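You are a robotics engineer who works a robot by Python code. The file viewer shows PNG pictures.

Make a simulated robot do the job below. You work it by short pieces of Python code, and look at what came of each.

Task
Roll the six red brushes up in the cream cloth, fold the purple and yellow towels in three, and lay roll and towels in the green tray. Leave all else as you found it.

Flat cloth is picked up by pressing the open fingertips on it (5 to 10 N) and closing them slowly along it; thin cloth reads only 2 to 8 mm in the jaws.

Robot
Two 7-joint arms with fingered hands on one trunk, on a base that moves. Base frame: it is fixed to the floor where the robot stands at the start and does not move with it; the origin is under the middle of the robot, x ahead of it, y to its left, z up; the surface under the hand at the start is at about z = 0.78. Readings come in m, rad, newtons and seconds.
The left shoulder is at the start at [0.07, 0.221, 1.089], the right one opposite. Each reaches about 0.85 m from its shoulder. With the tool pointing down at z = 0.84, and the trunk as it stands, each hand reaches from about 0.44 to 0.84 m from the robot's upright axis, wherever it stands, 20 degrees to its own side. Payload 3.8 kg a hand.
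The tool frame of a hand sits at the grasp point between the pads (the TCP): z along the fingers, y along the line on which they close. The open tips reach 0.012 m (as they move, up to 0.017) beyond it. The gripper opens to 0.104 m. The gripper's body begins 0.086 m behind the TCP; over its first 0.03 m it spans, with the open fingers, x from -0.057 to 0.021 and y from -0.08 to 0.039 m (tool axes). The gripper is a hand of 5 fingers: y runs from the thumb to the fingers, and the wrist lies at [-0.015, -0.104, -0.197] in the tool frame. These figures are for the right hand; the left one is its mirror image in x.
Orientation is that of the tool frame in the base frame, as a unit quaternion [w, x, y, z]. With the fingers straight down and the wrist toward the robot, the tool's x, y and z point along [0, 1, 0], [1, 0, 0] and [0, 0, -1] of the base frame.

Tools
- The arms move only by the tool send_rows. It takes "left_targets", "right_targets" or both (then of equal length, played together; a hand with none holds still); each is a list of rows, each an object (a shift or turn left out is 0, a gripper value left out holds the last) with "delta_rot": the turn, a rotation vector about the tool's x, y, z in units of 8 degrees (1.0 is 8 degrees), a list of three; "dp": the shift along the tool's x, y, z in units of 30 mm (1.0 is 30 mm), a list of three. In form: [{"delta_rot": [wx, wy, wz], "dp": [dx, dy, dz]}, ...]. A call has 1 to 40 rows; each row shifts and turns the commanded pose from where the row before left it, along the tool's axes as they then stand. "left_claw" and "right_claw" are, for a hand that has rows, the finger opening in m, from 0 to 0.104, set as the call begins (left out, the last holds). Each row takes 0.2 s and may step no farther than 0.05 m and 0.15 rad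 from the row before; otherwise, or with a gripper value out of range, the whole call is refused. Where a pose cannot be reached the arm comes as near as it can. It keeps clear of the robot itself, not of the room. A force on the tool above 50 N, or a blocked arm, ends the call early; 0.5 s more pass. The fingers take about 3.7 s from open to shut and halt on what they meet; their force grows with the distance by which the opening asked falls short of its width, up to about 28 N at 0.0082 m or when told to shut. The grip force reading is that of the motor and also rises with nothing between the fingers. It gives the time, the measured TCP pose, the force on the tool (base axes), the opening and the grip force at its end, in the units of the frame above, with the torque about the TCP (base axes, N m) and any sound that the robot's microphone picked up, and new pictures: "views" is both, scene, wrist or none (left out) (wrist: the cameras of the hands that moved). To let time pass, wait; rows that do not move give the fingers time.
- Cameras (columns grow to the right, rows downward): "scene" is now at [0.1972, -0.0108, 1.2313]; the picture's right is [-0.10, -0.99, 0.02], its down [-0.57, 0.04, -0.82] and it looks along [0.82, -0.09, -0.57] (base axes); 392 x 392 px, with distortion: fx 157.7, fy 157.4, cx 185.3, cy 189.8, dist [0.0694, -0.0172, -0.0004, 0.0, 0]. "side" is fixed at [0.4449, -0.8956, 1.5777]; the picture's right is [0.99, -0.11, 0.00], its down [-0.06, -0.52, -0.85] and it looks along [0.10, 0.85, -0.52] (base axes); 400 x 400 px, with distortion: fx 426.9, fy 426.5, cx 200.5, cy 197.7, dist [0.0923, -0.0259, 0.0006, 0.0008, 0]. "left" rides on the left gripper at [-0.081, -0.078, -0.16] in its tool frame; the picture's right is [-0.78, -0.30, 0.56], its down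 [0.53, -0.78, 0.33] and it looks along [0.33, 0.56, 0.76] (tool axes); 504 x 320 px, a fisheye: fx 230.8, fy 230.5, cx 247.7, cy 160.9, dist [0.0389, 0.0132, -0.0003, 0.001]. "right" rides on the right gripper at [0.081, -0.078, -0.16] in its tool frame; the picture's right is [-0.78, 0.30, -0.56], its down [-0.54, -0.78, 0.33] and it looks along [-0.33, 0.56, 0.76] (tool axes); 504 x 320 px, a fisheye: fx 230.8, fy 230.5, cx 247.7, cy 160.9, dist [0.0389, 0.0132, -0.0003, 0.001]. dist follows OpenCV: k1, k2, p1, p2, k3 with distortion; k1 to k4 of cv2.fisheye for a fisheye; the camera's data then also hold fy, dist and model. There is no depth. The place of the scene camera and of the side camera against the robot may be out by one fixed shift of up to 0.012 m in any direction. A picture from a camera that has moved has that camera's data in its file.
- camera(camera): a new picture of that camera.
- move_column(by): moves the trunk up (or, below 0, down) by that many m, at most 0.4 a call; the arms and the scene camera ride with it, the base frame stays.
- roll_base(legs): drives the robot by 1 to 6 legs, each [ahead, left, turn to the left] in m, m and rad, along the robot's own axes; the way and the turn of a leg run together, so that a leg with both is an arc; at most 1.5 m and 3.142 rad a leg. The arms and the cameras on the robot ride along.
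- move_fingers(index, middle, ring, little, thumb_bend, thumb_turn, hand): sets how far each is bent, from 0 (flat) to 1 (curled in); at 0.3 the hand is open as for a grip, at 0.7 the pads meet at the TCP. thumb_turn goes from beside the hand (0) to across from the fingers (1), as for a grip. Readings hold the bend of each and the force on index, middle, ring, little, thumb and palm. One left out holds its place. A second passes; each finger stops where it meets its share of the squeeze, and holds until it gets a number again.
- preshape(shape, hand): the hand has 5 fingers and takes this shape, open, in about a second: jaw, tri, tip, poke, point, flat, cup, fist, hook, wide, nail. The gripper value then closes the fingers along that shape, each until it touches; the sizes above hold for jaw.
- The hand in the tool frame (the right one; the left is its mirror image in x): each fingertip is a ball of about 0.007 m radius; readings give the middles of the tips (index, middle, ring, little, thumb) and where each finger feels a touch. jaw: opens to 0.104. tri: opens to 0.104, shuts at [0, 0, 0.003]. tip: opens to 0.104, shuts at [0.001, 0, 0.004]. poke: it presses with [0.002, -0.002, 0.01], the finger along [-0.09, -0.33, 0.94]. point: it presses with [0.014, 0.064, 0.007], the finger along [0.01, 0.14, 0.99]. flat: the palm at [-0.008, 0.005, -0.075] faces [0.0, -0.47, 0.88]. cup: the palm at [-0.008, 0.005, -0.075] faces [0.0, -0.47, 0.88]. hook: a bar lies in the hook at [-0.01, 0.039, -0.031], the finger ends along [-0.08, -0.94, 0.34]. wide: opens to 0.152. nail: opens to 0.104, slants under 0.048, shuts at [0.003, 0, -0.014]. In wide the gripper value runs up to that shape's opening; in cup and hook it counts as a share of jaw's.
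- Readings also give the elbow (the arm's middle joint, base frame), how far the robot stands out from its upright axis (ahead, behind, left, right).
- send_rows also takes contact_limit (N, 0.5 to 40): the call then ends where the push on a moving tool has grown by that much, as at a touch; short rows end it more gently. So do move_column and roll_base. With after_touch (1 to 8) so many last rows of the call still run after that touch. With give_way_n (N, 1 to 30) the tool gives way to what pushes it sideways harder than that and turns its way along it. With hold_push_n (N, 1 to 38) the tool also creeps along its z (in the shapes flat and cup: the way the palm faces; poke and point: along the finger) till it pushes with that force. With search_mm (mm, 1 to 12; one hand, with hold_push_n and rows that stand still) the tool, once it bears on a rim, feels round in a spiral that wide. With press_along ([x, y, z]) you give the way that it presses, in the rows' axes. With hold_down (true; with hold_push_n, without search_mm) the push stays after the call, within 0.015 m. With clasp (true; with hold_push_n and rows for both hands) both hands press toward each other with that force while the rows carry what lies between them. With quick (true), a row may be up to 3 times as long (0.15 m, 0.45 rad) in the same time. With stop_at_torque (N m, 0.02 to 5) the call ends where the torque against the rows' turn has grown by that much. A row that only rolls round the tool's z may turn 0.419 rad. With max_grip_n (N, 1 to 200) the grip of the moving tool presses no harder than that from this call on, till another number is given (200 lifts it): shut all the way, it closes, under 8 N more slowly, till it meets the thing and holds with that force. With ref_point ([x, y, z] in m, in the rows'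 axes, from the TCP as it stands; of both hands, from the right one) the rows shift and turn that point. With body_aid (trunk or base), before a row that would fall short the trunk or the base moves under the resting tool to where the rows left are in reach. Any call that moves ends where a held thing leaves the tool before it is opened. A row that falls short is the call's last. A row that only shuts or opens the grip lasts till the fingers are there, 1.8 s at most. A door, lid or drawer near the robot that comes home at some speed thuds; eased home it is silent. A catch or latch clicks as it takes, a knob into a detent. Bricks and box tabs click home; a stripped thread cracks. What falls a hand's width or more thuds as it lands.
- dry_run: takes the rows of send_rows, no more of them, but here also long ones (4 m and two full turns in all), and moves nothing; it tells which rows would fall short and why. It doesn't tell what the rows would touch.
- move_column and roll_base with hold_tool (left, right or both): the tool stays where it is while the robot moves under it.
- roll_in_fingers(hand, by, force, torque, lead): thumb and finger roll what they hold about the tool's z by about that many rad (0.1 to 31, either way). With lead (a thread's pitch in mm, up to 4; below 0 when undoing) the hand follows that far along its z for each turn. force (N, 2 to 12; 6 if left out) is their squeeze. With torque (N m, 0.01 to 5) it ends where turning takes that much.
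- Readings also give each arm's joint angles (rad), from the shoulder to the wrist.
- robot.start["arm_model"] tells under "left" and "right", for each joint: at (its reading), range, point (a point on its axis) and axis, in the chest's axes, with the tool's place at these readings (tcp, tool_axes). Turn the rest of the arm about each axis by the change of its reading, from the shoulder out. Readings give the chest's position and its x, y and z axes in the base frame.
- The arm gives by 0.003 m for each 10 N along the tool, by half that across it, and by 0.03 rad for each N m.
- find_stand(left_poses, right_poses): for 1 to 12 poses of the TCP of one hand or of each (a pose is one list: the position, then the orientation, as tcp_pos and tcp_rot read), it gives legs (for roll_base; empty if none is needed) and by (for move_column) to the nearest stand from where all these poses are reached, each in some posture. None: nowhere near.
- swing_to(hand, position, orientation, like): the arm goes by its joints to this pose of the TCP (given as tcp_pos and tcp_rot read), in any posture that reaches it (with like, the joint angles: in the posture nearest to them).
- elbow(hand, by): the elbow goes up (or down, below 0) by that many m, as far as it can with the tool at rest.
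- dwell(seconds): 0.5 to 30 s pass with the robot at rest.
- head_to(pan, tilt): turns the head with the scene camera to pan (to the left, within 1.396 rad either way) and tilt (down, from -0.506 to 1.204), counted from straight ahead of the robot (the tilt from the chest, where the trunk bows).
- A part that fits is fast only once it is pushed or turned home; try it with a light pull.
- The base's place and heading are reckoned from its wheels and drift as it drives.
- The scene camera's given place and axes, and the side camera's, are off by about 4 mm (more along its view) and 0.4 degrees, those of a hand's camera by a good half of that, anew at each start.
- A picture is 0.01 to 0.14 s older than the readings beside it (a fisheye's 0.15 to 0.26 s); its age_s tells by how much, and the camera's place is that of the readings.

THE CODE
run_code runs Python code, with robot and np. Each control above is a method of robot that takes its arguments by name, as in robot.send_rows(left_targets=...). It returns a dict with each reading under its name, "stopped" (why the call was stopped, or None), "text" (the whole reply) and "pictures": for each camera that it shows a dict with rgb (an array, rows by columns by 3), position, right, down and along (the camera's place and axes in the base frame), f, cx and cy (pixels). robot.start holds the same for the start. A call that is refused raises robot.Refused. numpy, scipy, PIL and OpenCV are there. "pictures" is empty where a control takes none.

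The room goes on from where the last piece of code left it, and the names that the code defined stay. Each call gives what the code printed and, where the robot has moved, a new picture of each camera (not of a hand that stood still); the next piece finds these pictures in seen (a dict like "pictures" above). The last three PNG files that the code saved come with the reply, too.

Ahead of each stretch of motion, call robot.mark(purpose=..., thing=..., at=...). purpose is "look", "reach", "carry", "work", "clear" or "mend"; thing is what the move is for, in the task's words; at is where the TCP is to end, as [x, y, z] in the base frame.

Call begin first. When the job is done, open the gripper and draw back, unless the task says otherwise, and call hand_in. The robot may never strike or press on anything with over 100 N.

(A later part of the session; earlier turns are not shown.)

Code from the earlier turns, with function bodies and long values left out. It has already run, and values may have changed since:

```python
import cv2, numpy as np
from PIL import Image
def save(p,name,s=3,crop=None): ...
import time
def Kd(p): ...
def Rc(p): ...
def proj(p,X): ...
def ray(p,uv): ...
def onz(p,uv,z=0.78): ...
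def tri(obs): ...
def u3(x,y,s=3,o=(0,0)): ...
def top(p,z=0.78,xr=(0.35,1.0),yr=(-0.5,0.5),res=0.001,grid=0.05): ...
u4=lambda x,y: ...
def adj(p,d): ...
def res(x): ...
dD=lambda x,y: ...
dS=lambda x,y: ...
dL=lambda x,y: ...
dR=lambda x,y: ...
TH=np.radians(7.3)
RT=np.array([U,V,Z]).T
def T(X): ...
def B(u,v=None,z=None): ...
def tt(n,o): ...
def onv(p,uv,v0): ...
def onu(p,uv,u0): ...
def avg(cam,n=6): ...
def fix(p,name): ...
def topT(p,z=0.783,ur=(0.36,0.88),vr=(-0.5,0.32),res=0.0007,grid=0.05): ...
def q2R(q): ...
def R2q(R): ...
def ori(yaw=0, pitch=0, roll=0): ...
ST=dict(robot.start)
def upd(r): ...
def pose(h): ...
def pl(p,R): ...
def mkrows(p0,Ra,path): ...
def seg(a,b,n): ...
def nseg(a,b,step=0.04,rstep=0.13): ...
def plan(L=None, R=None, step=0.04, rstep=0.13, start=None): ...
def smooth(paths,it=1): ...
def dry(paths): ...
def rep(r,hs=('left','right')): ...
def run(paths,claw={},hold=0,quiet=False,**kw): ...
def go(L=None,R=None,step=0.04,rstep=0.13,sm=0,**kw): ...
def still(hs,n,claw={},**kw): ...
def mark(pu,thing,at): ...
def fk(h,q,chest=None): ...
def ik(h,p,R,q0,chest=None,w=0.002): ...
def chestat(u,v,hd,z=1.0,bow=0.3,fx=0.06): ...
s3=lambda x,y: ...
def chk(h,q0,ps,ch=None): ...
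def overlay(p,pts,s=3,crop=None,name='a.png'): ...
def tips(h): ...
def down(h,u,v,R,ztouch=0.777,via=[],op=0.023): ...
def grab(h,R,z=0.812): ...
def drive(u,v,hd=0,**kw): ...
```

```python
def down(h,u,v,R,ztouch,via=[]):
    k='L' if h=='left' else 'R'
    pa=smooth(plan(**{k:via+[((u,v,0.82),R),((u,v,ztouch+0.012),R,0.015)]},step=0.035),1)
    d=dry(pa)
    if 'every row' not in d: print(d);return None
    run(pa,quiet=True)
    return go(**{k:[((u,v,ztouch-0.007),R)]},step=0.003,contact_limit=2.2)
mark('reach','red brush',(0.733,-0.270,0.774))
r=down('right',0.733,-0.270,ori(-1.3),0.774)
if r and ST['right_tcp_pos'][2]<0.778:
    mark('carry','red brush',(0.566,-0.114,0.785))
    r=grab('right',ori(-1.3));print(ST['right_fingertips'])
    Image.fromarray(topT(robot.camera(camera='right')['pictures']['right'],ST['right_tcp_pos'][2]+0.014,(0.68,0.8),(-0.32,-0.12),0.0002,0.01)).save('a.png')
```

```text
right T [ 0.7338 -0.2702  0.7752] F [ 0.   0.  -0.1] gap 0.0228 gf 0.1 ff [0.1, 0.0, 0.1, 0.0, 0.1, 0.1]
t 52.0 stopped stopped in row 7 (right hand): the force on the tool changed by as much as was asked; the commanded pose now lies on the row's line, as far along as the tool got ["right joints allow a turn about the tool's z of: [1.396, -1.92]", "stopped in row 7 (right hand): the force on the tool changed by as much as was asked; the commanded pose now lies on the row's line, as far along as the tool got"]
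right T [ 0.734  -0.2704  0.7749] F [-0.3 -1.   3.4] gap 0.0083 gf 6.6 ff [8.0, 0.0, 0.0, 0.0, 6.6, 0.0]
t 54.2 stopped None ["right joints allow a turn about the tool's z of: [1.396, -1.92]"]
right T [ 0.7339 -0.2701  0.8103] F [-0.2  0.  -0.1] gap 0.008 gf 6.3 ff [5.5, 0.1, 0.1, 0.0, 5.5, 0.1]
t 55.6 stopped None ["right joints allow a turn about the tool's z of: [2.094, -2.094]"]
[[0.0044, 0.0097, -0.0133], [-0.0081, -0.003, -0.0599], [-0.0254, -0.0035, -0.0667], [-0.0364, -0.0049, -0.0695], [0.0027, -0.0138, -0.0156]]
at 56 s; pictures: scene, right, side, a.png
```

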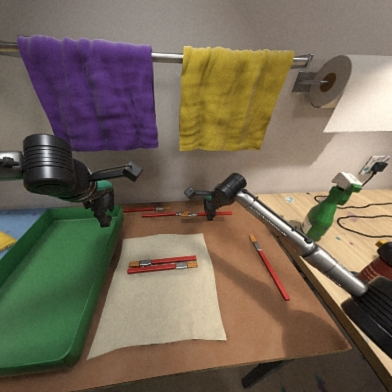

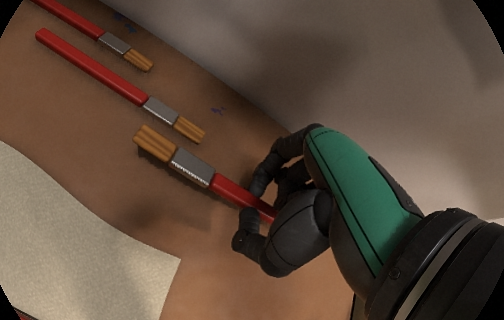

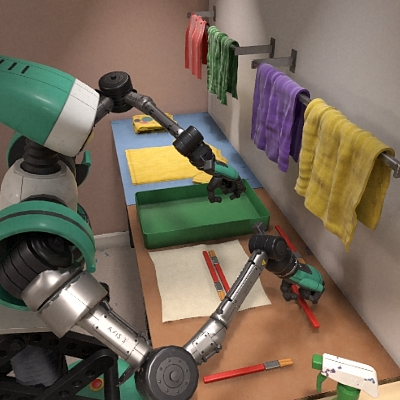

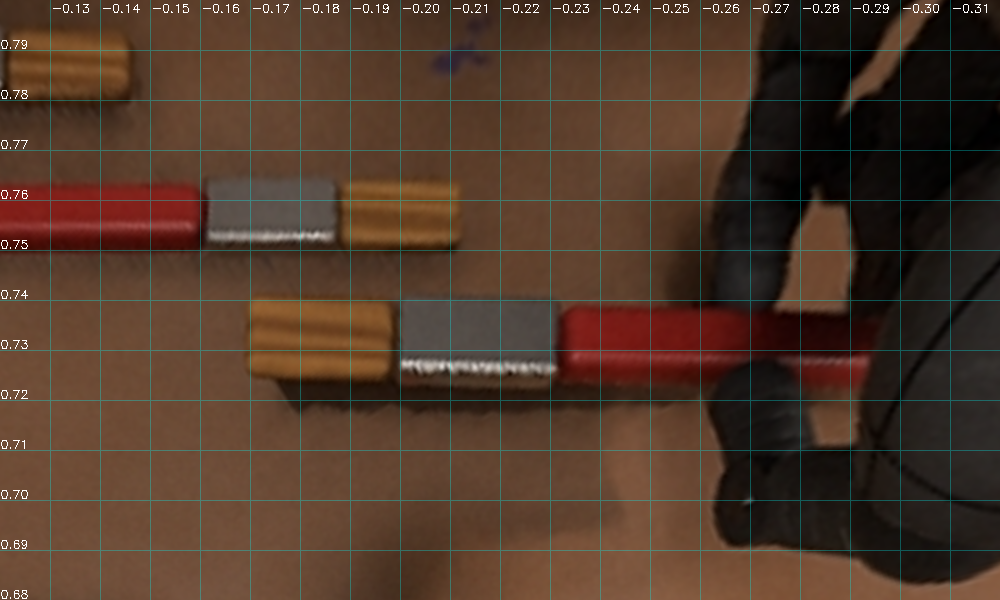

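```python
def place(h,u,v,R,zt,via=[]):
    k='L' if h=='left' else 'R'
    pa=smooth(plan(**{k:via+[((u,v,zt+0.03),R),((u,v,zt+0.006),R,0.012)]},step=0.03),1)
    d=dry(pa)
    if 'every row' not in d: print(d);return None
    run(pa,quiet=True)
    return go(**{k:[((u,v,zt-0.001),R)]},step=0.003,contact_limit=1.5)
r=place('right',0.5665,-0.113,ori(0),0.7845,via=[((0.70,-0.24,0.835),ori(0))])
mark('clear','red brush',(0.5665,-0.113,0.825))
r=still(['right'],1,claw={'right':0.023},quiet=True)
mark('reach','red brush',(0.782,-0.147,0.775))
r=go(R=[((0.5665,-0.113,0.825),ori(),0.015),((0.66,-0.13,0.85),ori()),((0.78,-0.147,0.82),ori(0.5))],sm=1)
Image.fromarray(topT(robot.camera(camera='right')['pictures']['right'],0.788,(0.72,0.9),(-0.25,0.08),0.0003,0.01)).save('b.png')
save(robot.camera(camera='scene')['pictures']['scene'],'a.png',8,(90,190,240,310))
```

```text
right T [ 0.5663 -0.1124  0.7849] F [-0.4 -0.3  1.6] gap 0.0076 gf 6.0 ff [7.4, 0.0, 0.1, 0.0, 6.3, 0.0]
t 59.6 stopped stopped in row 3 (right hand): the force on the tool changed by as much as was asked; the commanded pose now lies on the row's line, as far along as the tool got ["right joints allow a turn about the tool's z of: [0.349, -3.84]", "stopped in row 3 (right hand): the force on the tool changed by as much as was asked; the commanded pose now lies on the row's line, as far along as the tool got"]
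right T [ 0.7804 -0.1466  0.8205] F [ 0.3 -0.3 -0.2] gap 0.0235 gf 0.0 ff [0.0, 0.0, 0.0, 0.0, 0.1, 0.1]
t 63.6 stopped None ["right joints allow a turn about the tool's z of: [1.222, -1.571]"]
at 64 s; pictures: scene, right, side, b.png, a.png
```

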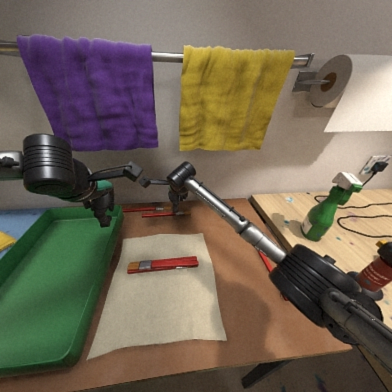

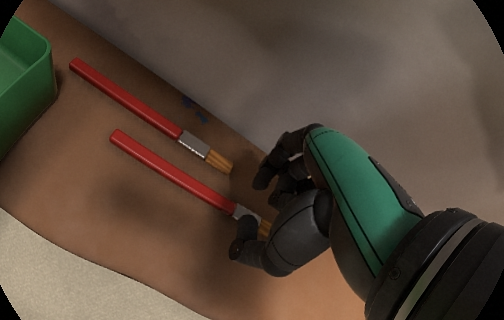

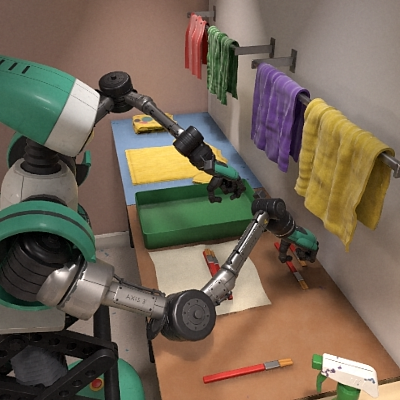

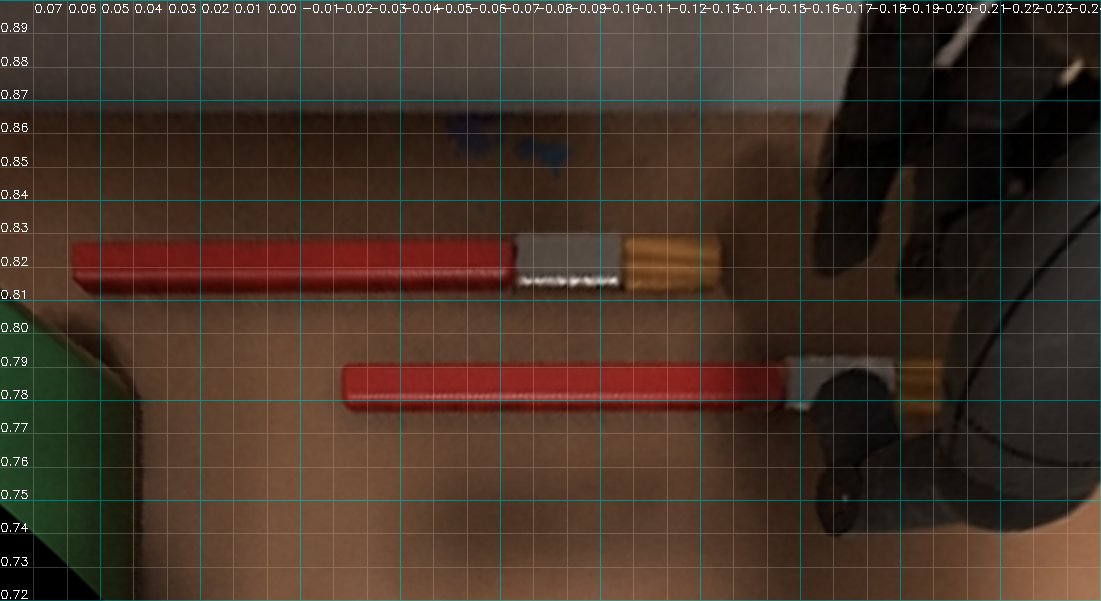

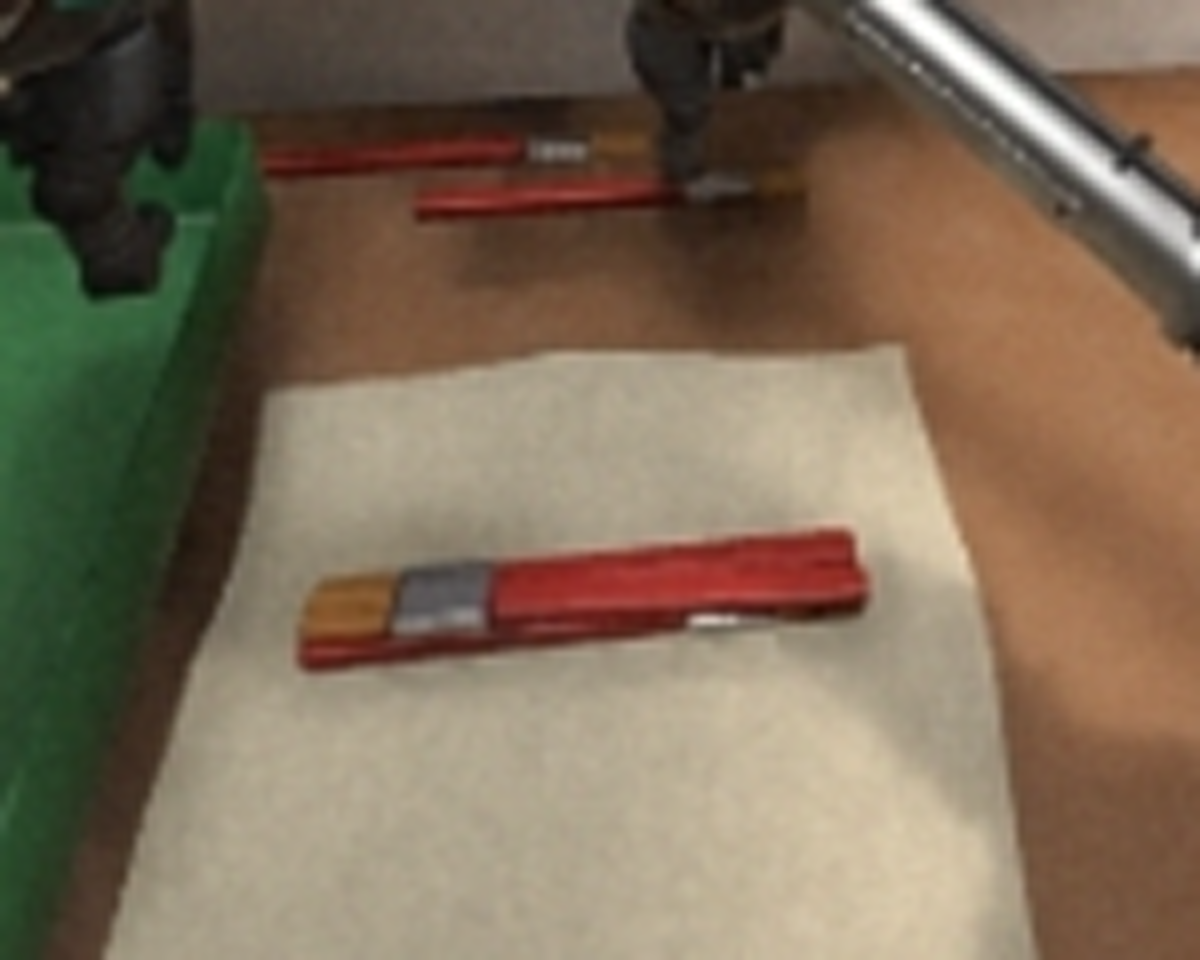

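```python
R=ori(0.2)
go(R=[((0.7865,-0.150,0.787),R)],step=0.015,quiet=True)
r=go(R=[((0.7865,-0.150,0.768),R)],step=0.003,contact_limit=2.2)
if ST['right_tcp_pos'][2]<0.779:
    mark('carry','red brush',(0.584,-0.141,0.786))
    still(['right'],3,claw={'right':0.0},max_grip_n=8,hold_push_n=2.5)
    p=T(ST['right_tcp_pos']);go(R=[((p[0],p[1],0.812),R)],step=0.008);print(ST['right_fingertips'])
    Image.fromarray(topT(robot.camera(camera='right')['pictures']['right'],ST['right_tcp_pos'][2]+0.013,(0.73,0.85),(-0.2,0.0),0.0002,0.01)).save('a.png')
```

```text
right T [ 0.7865 -0.1501  0.7827] F [-0.2  0.   0.1] gap 0.0235 gf 0.2 ff [0.0, 0.1, 0.0, 0.0, 0.2, 0.0]
t 65.8 stopped stopped in row 3 (right hand): the force on the tool changed by as much as was asked; the commanded pose now lies on the row's line, as far along as the tool got ["right joints allow a turn about the tool's z of: [1.047, -1.396]", "stopped in row 3 (right hand): the force on the tool changed by as much as was asked; the commanded pose now lies on the row's line, as far along as the tool got"]
at 66 s; pictures: scene, right, side
```

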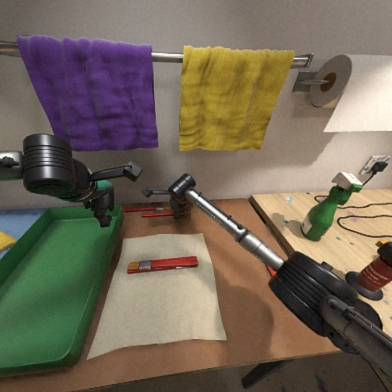

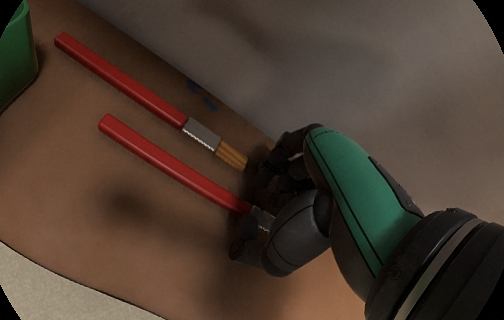

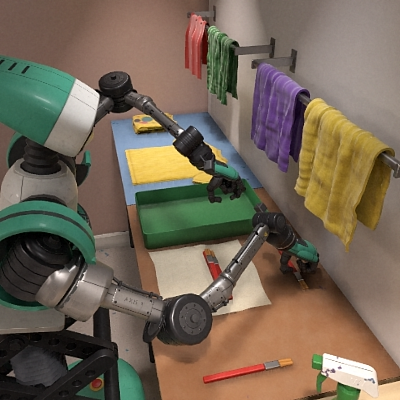

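```python
p=avg('right',5)
g=(255*(p['rgb']/255.)**0.55).astype(np.uint8);p2=dict(p);p2['rgb']=g
overlay(p2,tips('right'),7,(170,110,330,280),'a.png')
Image.fromarray(topT(p2,0.788,(0.73,0.88),(-0.22,0.0),0.0002,0.01)).save('b.png')
```

```text
at 66 s; pictures: a.png, b.png
```

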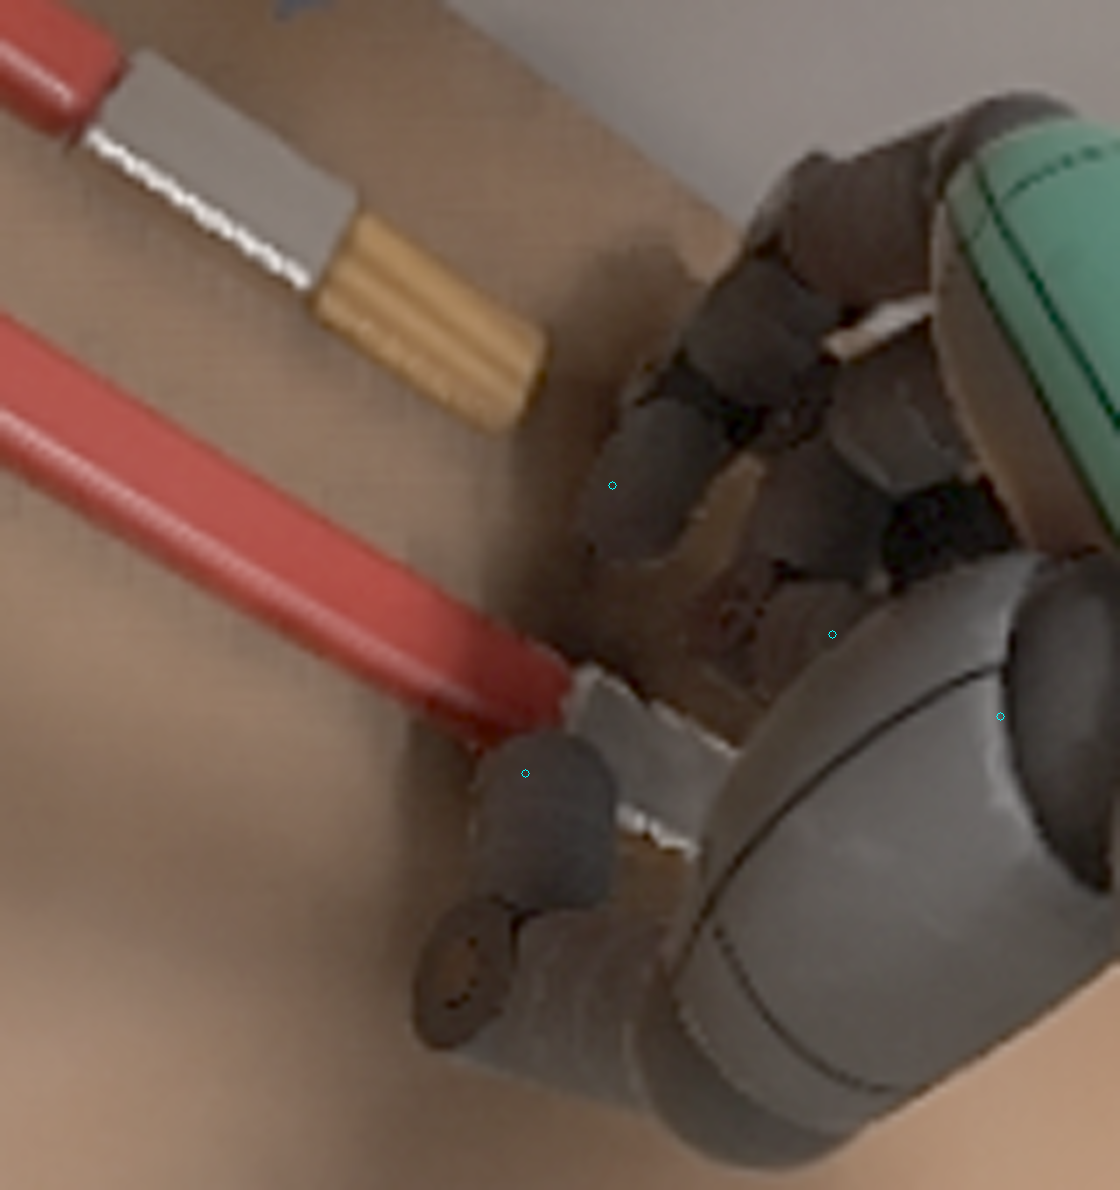

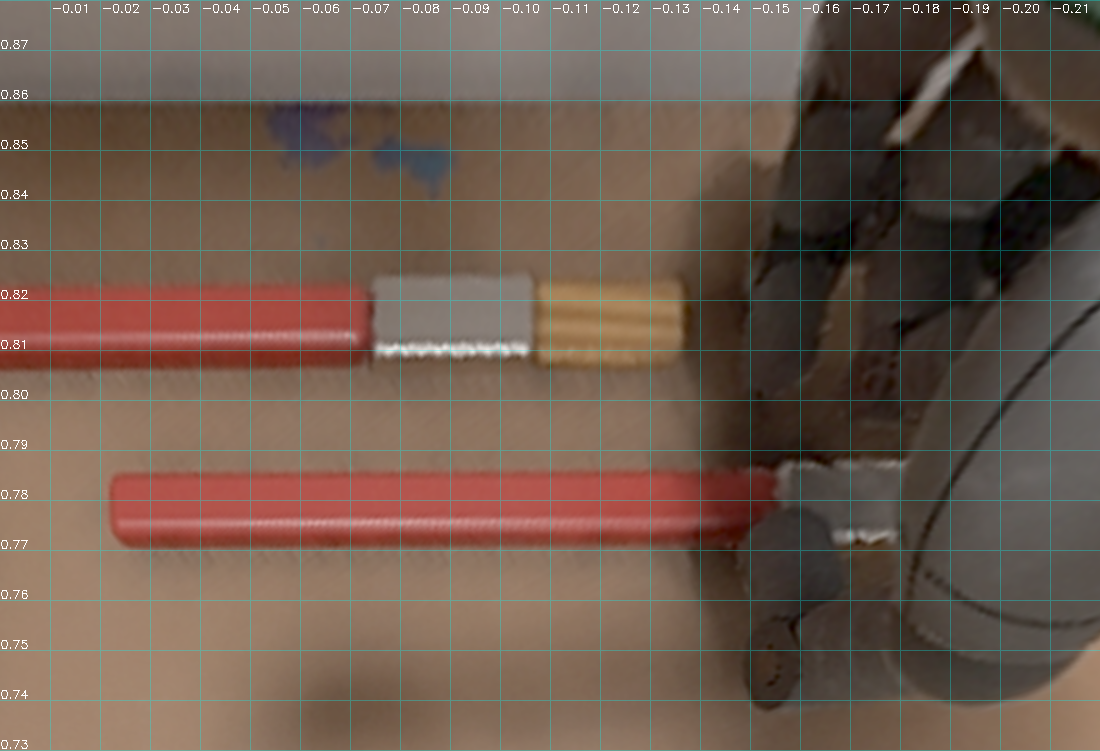

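```python
R=ori(0.2)
go(R=[((0.7805,-0.147,0.784),R)],step=0.006,quiet=True)
r=go(R=[((0.7805,-0.147,0.768),R)],step=0.003,contact_limit=2.2)
if ST['right_tcp_pos'][2]<0.779:
    mark('carry','red brush',(0.584,-0.138,0.786))
    still(['right'],3,claw={'right':0.0},max_grip_n=8,hold_push_n=2.5)
    p=T(ST['right_tcp_pos']);go(R=[((p[0],p[1],0.812),R)],step=0.008);print(ST['right_fingertips'])
def shot(c):
    robot.camera(camera=c);time.sleep(0.3);p=robot.camera(camera=c)['pictures'][c];return fix(p,c)
Image.fromarray(topT(shot('right'),ST['right_tcp_pos'][2]+0.013,(0.73,0.85),(-0.2,0.0),0.0002,0.01)).save('a.png')
```

```text
right T [ 0.7804 -0.1466  0.7743] F [-0.1  0.1  0.1] gap 0.0232 gf 0.0 ff [0.2, 0.1, 0.0, 0.1, 0.1, 0.0]
t 68.6 stopped stopped in row 6 (right hand): the force on the tool changed by as much as was asked; the commanded pose now lies on the row's line, as far along as the tool got ["right joints allow a turn about the tool's z of: [1.222, -1.396]", "stopped in row 6 (right hand): the force on the tool changed by as much as was asked; the commanded pose now lies on the row's line, as far along as the tool got"]
right T [ 0.78   -0.1465  0.7742] F [-0.5 -0.4  2.8] gap 0.0087 gf 8.4 ff [9.0, 0.1, 0.1, 0.0, 7.5, 0.0]
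t 70.8 stopped None ["right joints allow a turn about the tool's z of: [1.222, -1.396]"]
right T [ 0.7796 -0.1467  0.8113] F [ 0.   0.  -0.2] gap 0.0085 gf 7.8 ff [6.7, 0.1, 0.0, 0.0, 6.7, 0.0]
t 72.2 stopped None ["right joints allow a turn about the tool's z of: [1.222, -1.571]"]
[[0.0046, 0.0099, -0.0141], [-0.0079, -0.0017, -0.0591], [-0.0247, -0.0053, -0.0651], [-0.0371, -0.0068, -0.0715], [0.0027, -0.013, -0.0153]]
at 72 s; pictures: scene, right, side, a.png
```

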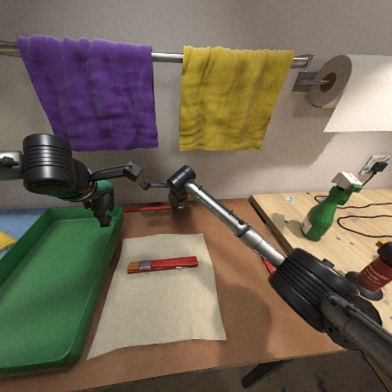

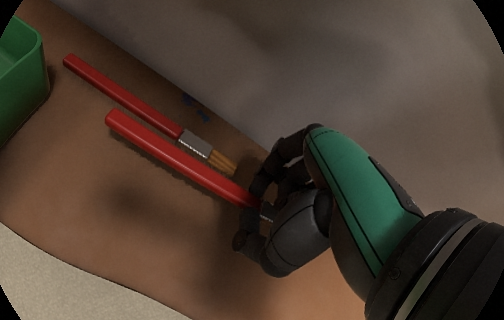

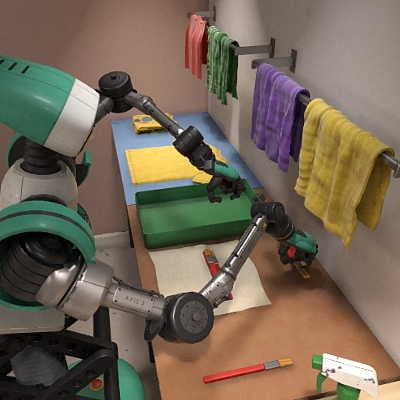

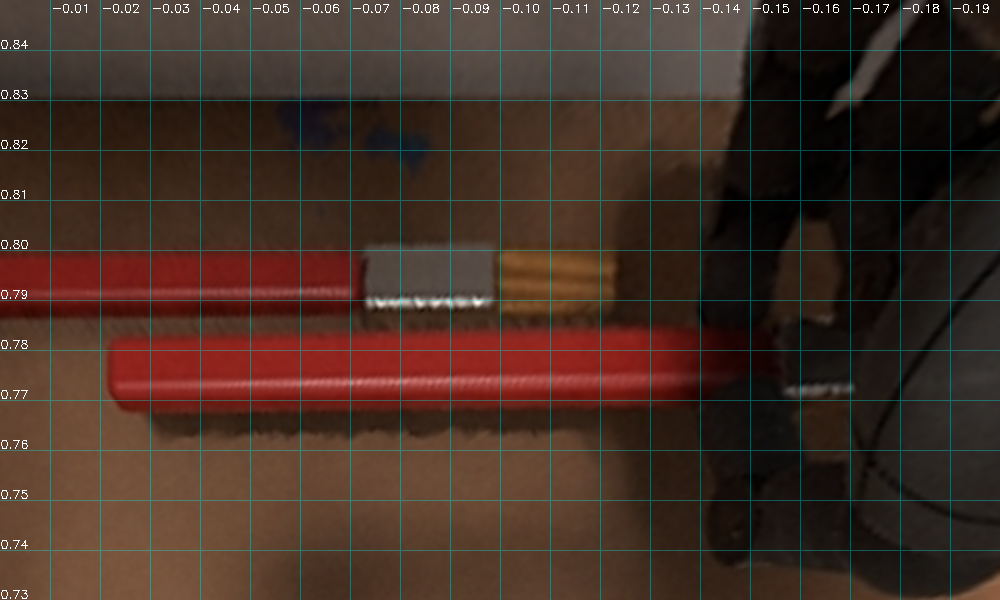

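```python
r=place('right',0.5845,-0.138,ori(-0.8),0.7925,via=[((0.74,-0.145,0.84),ori(0))])
mark('clear','red brush',(0.585,-0.138,0.83))
r=still(['right'],1,claw={'right':0.023},quiet=True)
mark('reach','red brush',(0.80,-0.05,0.80))
r=go(R=[((0.5845,-0.138,0.83),ori(),0.015),((0.64,-0.15,0.86),ori())],sm=1)
save(shot('scene'),'a.png',8,(90,190,240,310))
Image.fromarray(topT(shot('right'),0.798,(0.53,0.63),(-0.24,0.02),0.0002,0.01)).save('b.png')
Image.fromarray(topT(shot('left'),0.802,(0.53,0.63),(-0.24,0.02),0.0002,0.01)).save('c.png')
```

```text
right T [ 0.5859 -0.1382  0.7935] F [-0.1 -0.1 -0.1] gap 0.0085 gf 7.8 ff [7.0, 0.0, 0.0, 0.1, 6.9, 0.0]
t 75.8 stopped stopped in row 2 (right hand): the force on the tool changed by as much as was asked; the commanded pose now lies on the row's line, as far along as the tool got ["right joints allow a turn about the tool's z of: [0.349, -4.189]", "stopped in row 2 (right hand): the force on the tool changed by as much as was asked; the commanded pose now lies on the row's line, as far along as the tool got"]
right T [ 0.6408 -0.1499  0.8596] F [-0.3 -0.1 -0.1] gap 0.0242 gf 0.0 ff [0.1, 0.1, 0.0, 0.0, 0.0, 0.1]
t 78.8 stopped None ["right joints allow a turn about the tool's z of: [0.349, -3.84]"]
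at 79 s; pictures: scene, right, side, a.png, b.png, c.png
```

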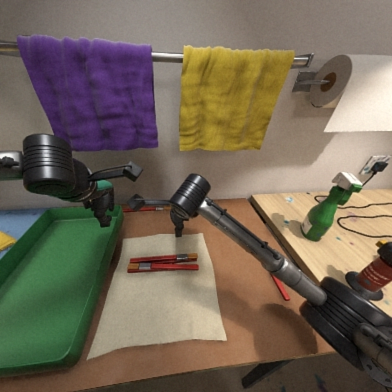

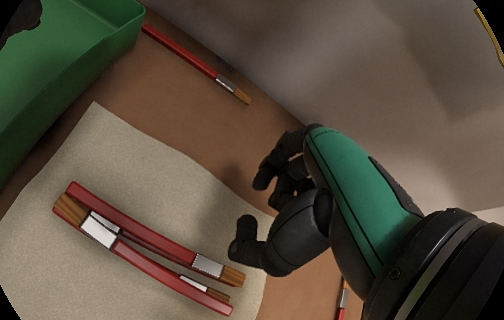

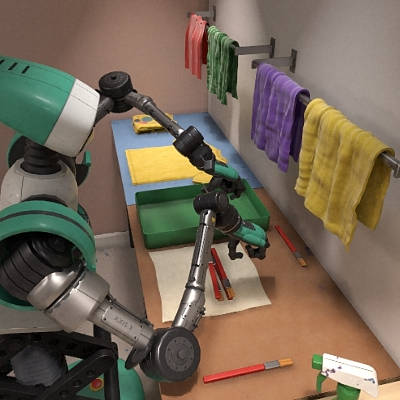

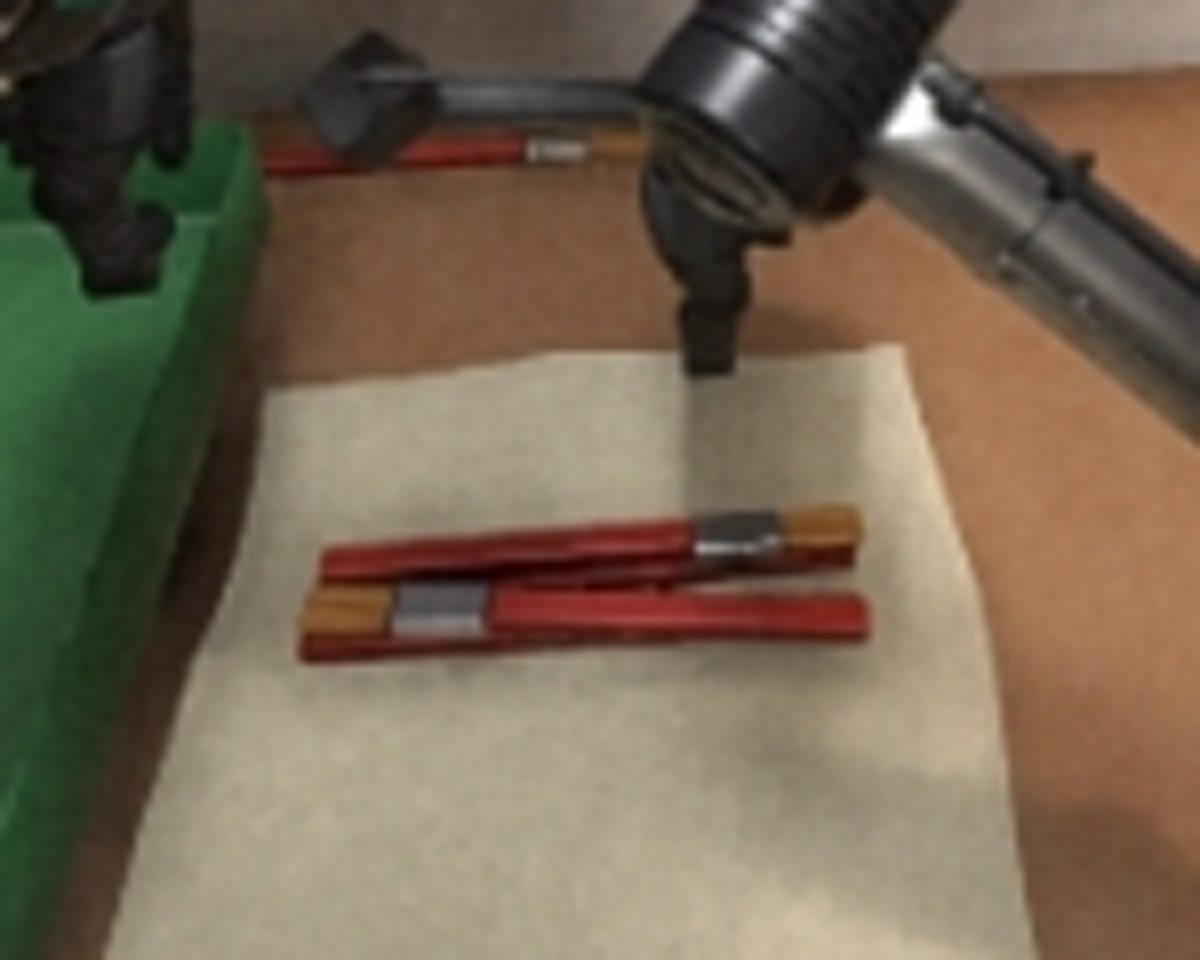

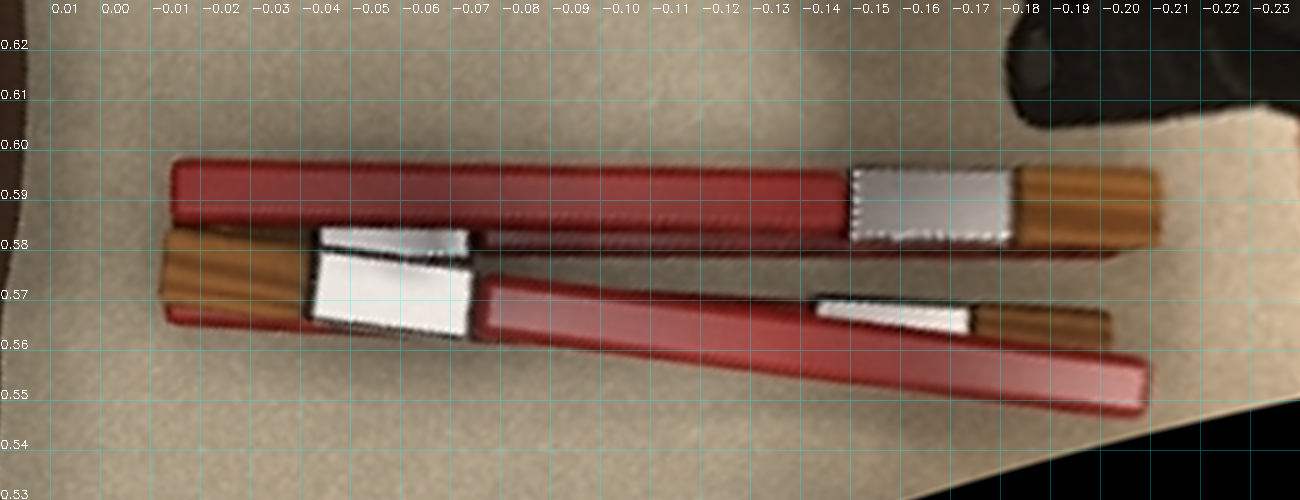

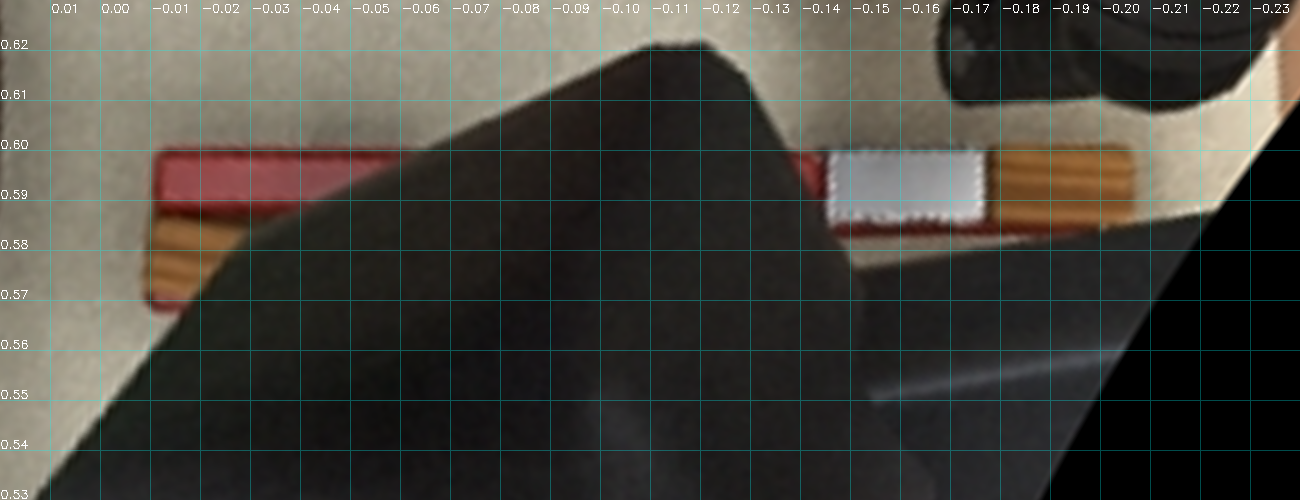

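```python
def sideT(p,v0,ur,zr,res=0.0003,grid=0.01,gam=1):
    us=np.arange(ur[0],ur[1],res);zs=np.arange(zr[1],zr[0],-res)
    Zg,Ug=np.meshgrid(zs,us,indexing='ij')
    X=np.c_[Ug.ravel(),np.full(Ug.size,v0),Zg.ravel()]@RT.T
    u=proj(p,X).astype(np.float32)
    im=cv2.remap(p['rgb'],u[:,0].reshape(Ug.shape),u[:,1].reshape(Ug.shape),cv2.INTER_CUBIC)
    im=np.ascontiguousarray((255*(im/255.)**gam).astype(np.uint8));ov=im.copy()
    for x in np.arange(np.ceil(ur[0]/grid-1e-6)*grid,ur[1],grid):
        c=int(round((x-ur[0])/res));cv2.line(ov,(c,0),(c,im.shape[0]),(0,255,255),1)
    for z in np.arange(np.ceil(zr[0]/grid-1e-6)*grid,zr[1],grid):
        c=int(round((zr[1]-z)/res));cv2.line(ov,(0,c),(im.shape[1],c),(0,255,255),1)
    im=cv2.addWeighted(ov,.25,im,.75,0)
    for x in np.arange(np.ceil(ur[0]/grid-1e-6)*grid,ur[1],grid): cv2.putText(im,'%.2f'%x,(int(round((x-ur[0])/res))+1,12),0,0.35,(255,255,255),1)
    for z in np.arange(np.ceil(zr[0]/grid-1e-6)*grid,zr[1],grid): cv2.putText(im,'%.2f'%z,(0,int(round((zr[1]-z)/res))-2),0,0.35,(255,255,255),1)
    return im
Dv=fix(avg('side',4),'side')
Image.fromarray(sideT(Dv,-0.147,(0.55,0.75),(0.83,1.02),0.0002,0.01,0.6)).save('a.png');print(T(tips('right')))
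```

```text
[[ 0.6599 -0.148   0.8735]
 [ 0.6368 -0.1591  0.9073]
 [ 0.6339 -0.1755  0.915 ]
 [ 0.6327 -0.1867  0.9211]
 [ 0.6214 -0.1464  0.8746]]
at 79 s; pictures: a.png
```

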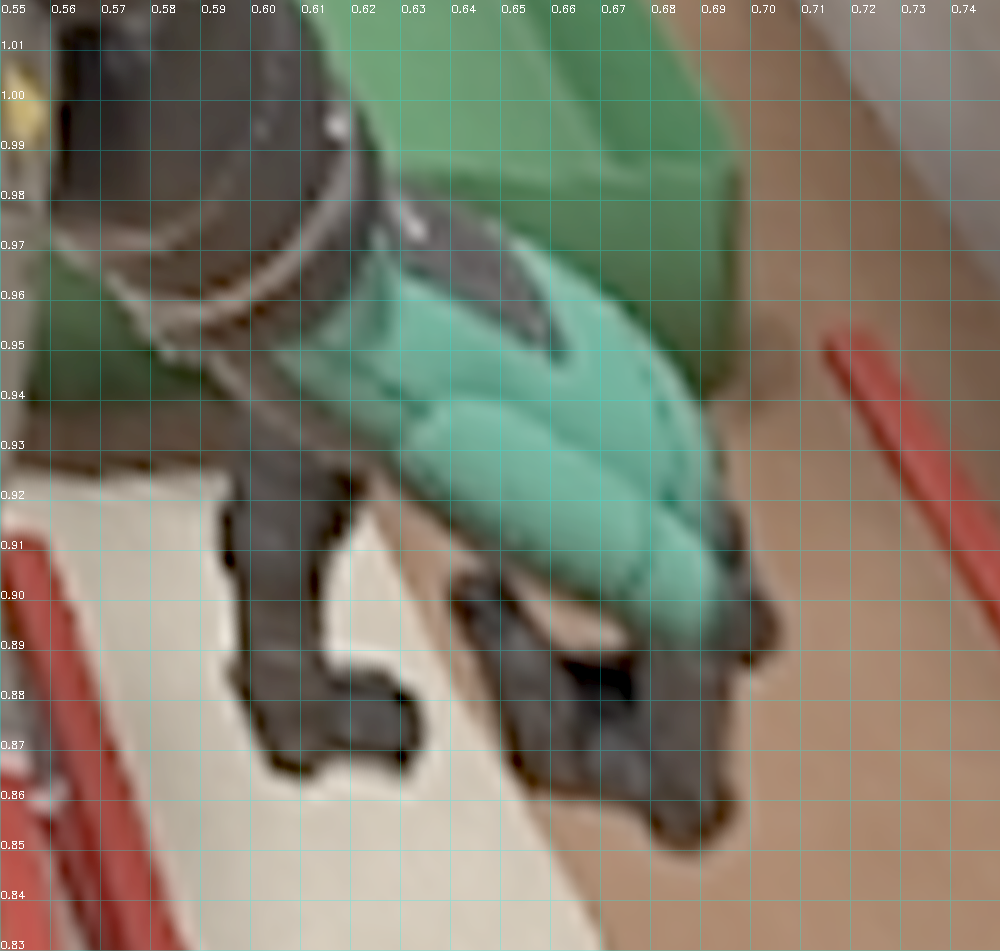

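```python
print(dry(plan(L=[((0.70,-0.02,0.90),ori()),((0.80,-0.041,0.79),ori(0,4))],R=[((0.60,-0.30,0.93),ori()),((0.55,-0.42,1.08),ori())],step=0.05)))
print(dry(plan(L=[((0.63,-0.05,0.90),ori()),((0.58,-0.25,0.87),ori(-55)),((0.563,-0.409,0.82),ori(-90)),((0.563,-0.409,0.778),ori(-90))],R=[((0.55,-0.42,1.08),ori())]*4,step=0.05,rstep=0.15)))
```

```text
every row is in reach
left fingertips at the last pose, as now bent (base frame): [[0.817, 0.061, 0.806], [0.79, 0.069, 0.838], [0.784, 0.084, 0.846], [0.781, 0.096, 0.852], [0.778, 0.056, 0.804]]
right fingertips at the last pose, as now bent (base frame): [[0.617, -0.343, 1.093], [0.596, -0.357, 1.127], [0.595, -0.373, 1.134], [0.595, -0.385, 1.141], [0.578, -0.347, 1.094]]
every row is in reach
left fingertips at the last pose, as now bent (base frame): [[0.611, -0.354, 0.792], [0.619, -0.329, 0.827], [0.634, -0.324, 0.835], [0.646, -0.322, 0.841], [0.606, -0.315, 0.793]]
right fingertips at the last pose, as now bent (base frame): [[0.617, -0.343, 1.093], [0.596, -0.357, 1.127], [0.595, -0.373, 1.134], [0.595, -0.385, 1.141], [0.578, -0.347, 1.094]]
at 79 s; pictures: scene, side
```

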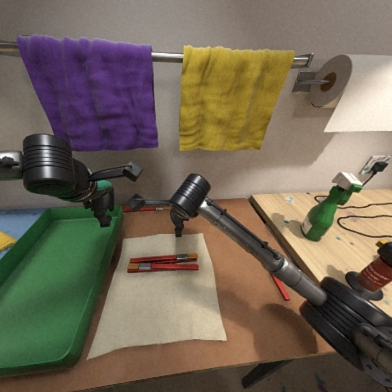

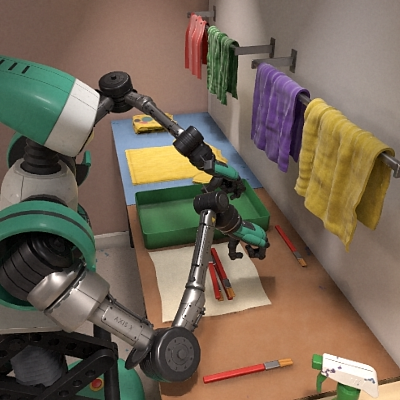

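```python
mark('reach','red brush',(0.797,-0.04,0.79))
pa=smooth(plan(L=[((0.70,-0.02,0.88),ori()),((0.785,-0.04,0.815),ori(0,4))],R=[((0.59,-0.25,0.98),ori()),((0.56,-0.37,1.12),ori())],step=0.04),2)
r=run(pa);print(T(ST['right_elbow']),T(ST['left_elbow']),T(tips('left')))
Image.fromarray(topT(shot('left'),0.792,(0.74,0.9),(-0.2,0.08),0.00022,0.01)).save('a.png')
```

```text
left T [ 0.7847 -0.0399  0.8154] F [-0.1  0.1 -0.2] gap 0.0251 gf 0.1 ff [0.0, 0.0, 0.0, 0.0, 0.0, 0.1]
right T [ 0.5592 -0.3712  1.1192] F [-0.1  0.   0.1] gap 0.0242 gf 0.0 ff [0.1, 0.0, 0.1, 0.1, 0.1, 0.0]
t 81.8 stopped None ["left joints allow a turn about the tool's z of: [1.571, -1.396]", "right joints allow a turn about the tool's z of: [2.094, -2.094]"]
[ 0.3167 -0.589   1.0962] [0.4625 0.2109 1.11  ] [[ 0.8033 -0.0414  0.8306]
 [ 0.7775 -0.0319  0.8631]
 [ 0.7742 -0.0155  0.8709]
 [ 0.7724 -0.0038  0.877 ]
 [ 0.764  -0.0416  0.8289]]
at 82 s; pictures: scene, right, left, side, a.png
```

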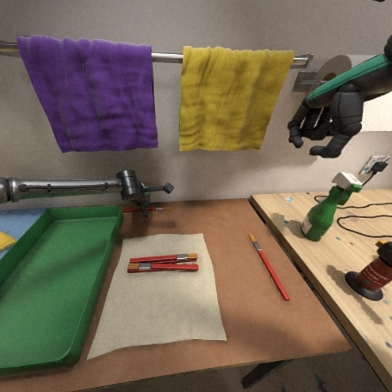

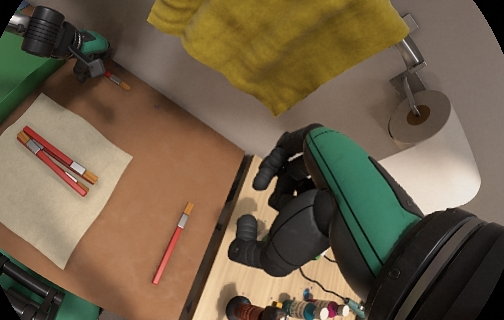

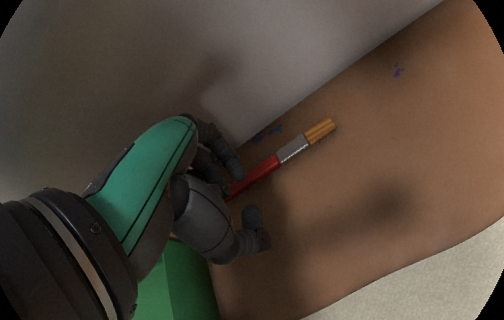

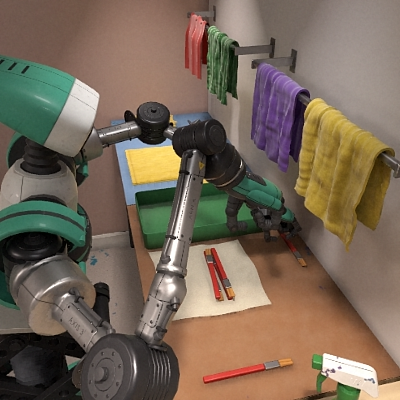

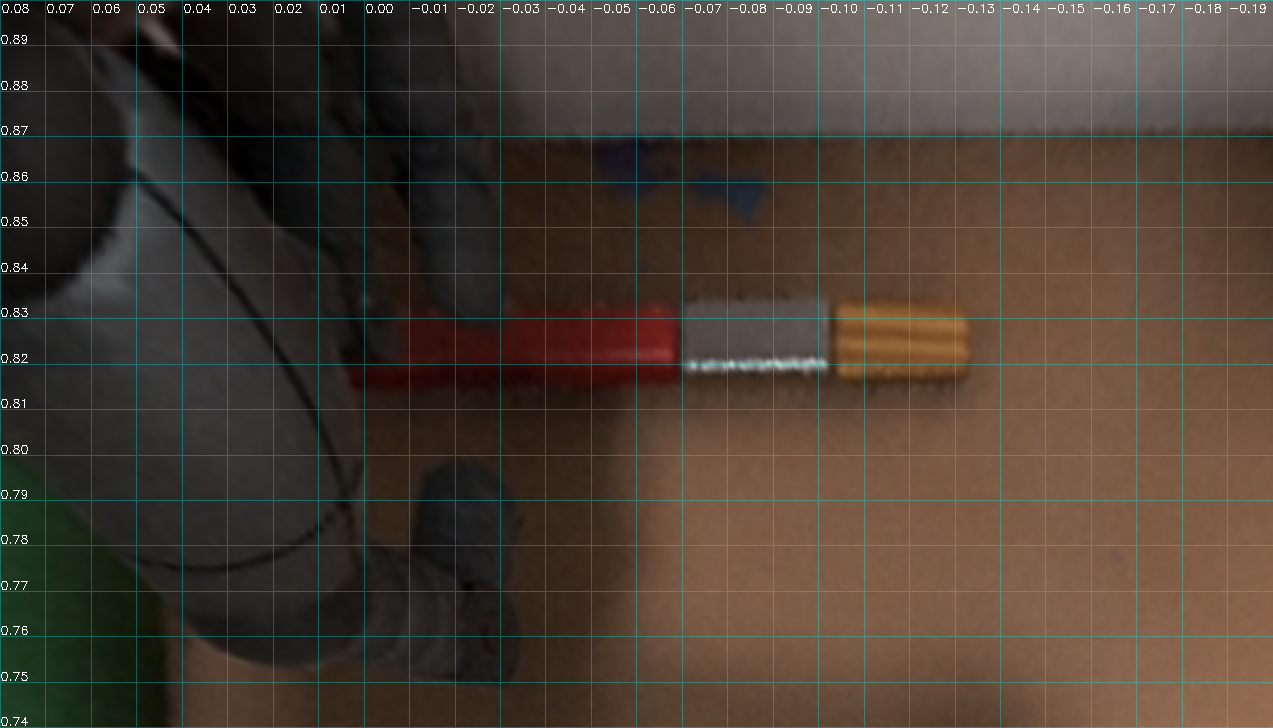

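```python
R=ori(0,3)
go(L=[((0.8045,-0.036,0.795),R)],step=0.015,quiet=True)
r=go(L=[((0.8045,-0.036,0.779),R)],step=0.003,contact_limit=2.2)
z=ST['left_tcp_pos'][2]
if 0.780<z<0.789:
    mark('work','red brush',(0.779,-0.036,z))
    r=go(L=[((0.8045,-0.036,z-0.0005),R),((0.779,-0.036,z-0.0005),R)],step=0.005,hold_push_n=2)
    mark('reach','red brush',(0.797,-0.038,0.777))
    go(L=[((0.779,-0.036,0.80),R),((0.797,-0.037,0.80),ori())],step=0.012)
Image.fromarray(topT(shot('left'),0.792,(0.74,0.9),(-0.2,0.08),0.00022,0.01)).save('a.png')
```

```text
left T [ 0.8051 -0.0366  0.7888] F [ 0.3 -0.1  1.1] gap 0.0246 gf 0.1 ff [1.2, 0.0, 0.1, 0.1, 0.0, 0.0]
t 84.3 stopped stopped in row 5 (left hand): the force on the tool changed by as much as was asked; the commanded pose now lies on the row's line, as far along as the tool got ["left joints allow a turn about the tool's z of: [0.524, -1.222]", "stopped in row 5 (left hand): the force on the tool changed by as much as was asked; the commanded pose now lies on the row's line, as far along as the tool got"]
left T [ 0.7796 -0.0358  0.7888] F [ 0.9 -0.1  2.4] gap 0.0242 gf 0.1 ff [2.5, 0.0, 0.0, 0.0, 0.0, 0.1]
t 86.1 stopped None ["left joints allow a turn about the tool's z of: [0.524, -1.396]"]
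left T [ 0.7967 -0.0364  0.7986] F [-0.2  0.2 -0.2] gap 0.0248 gf 0.2 ff [0.0, 0.0, 0.0, 0.0, 0.0, 0.1]
t 87.8 stopped None ["left joints allow a turn about the tool's z of: [1.396, -1.222]"]
at 88 s; pictures: scene, left, side, a.png
```

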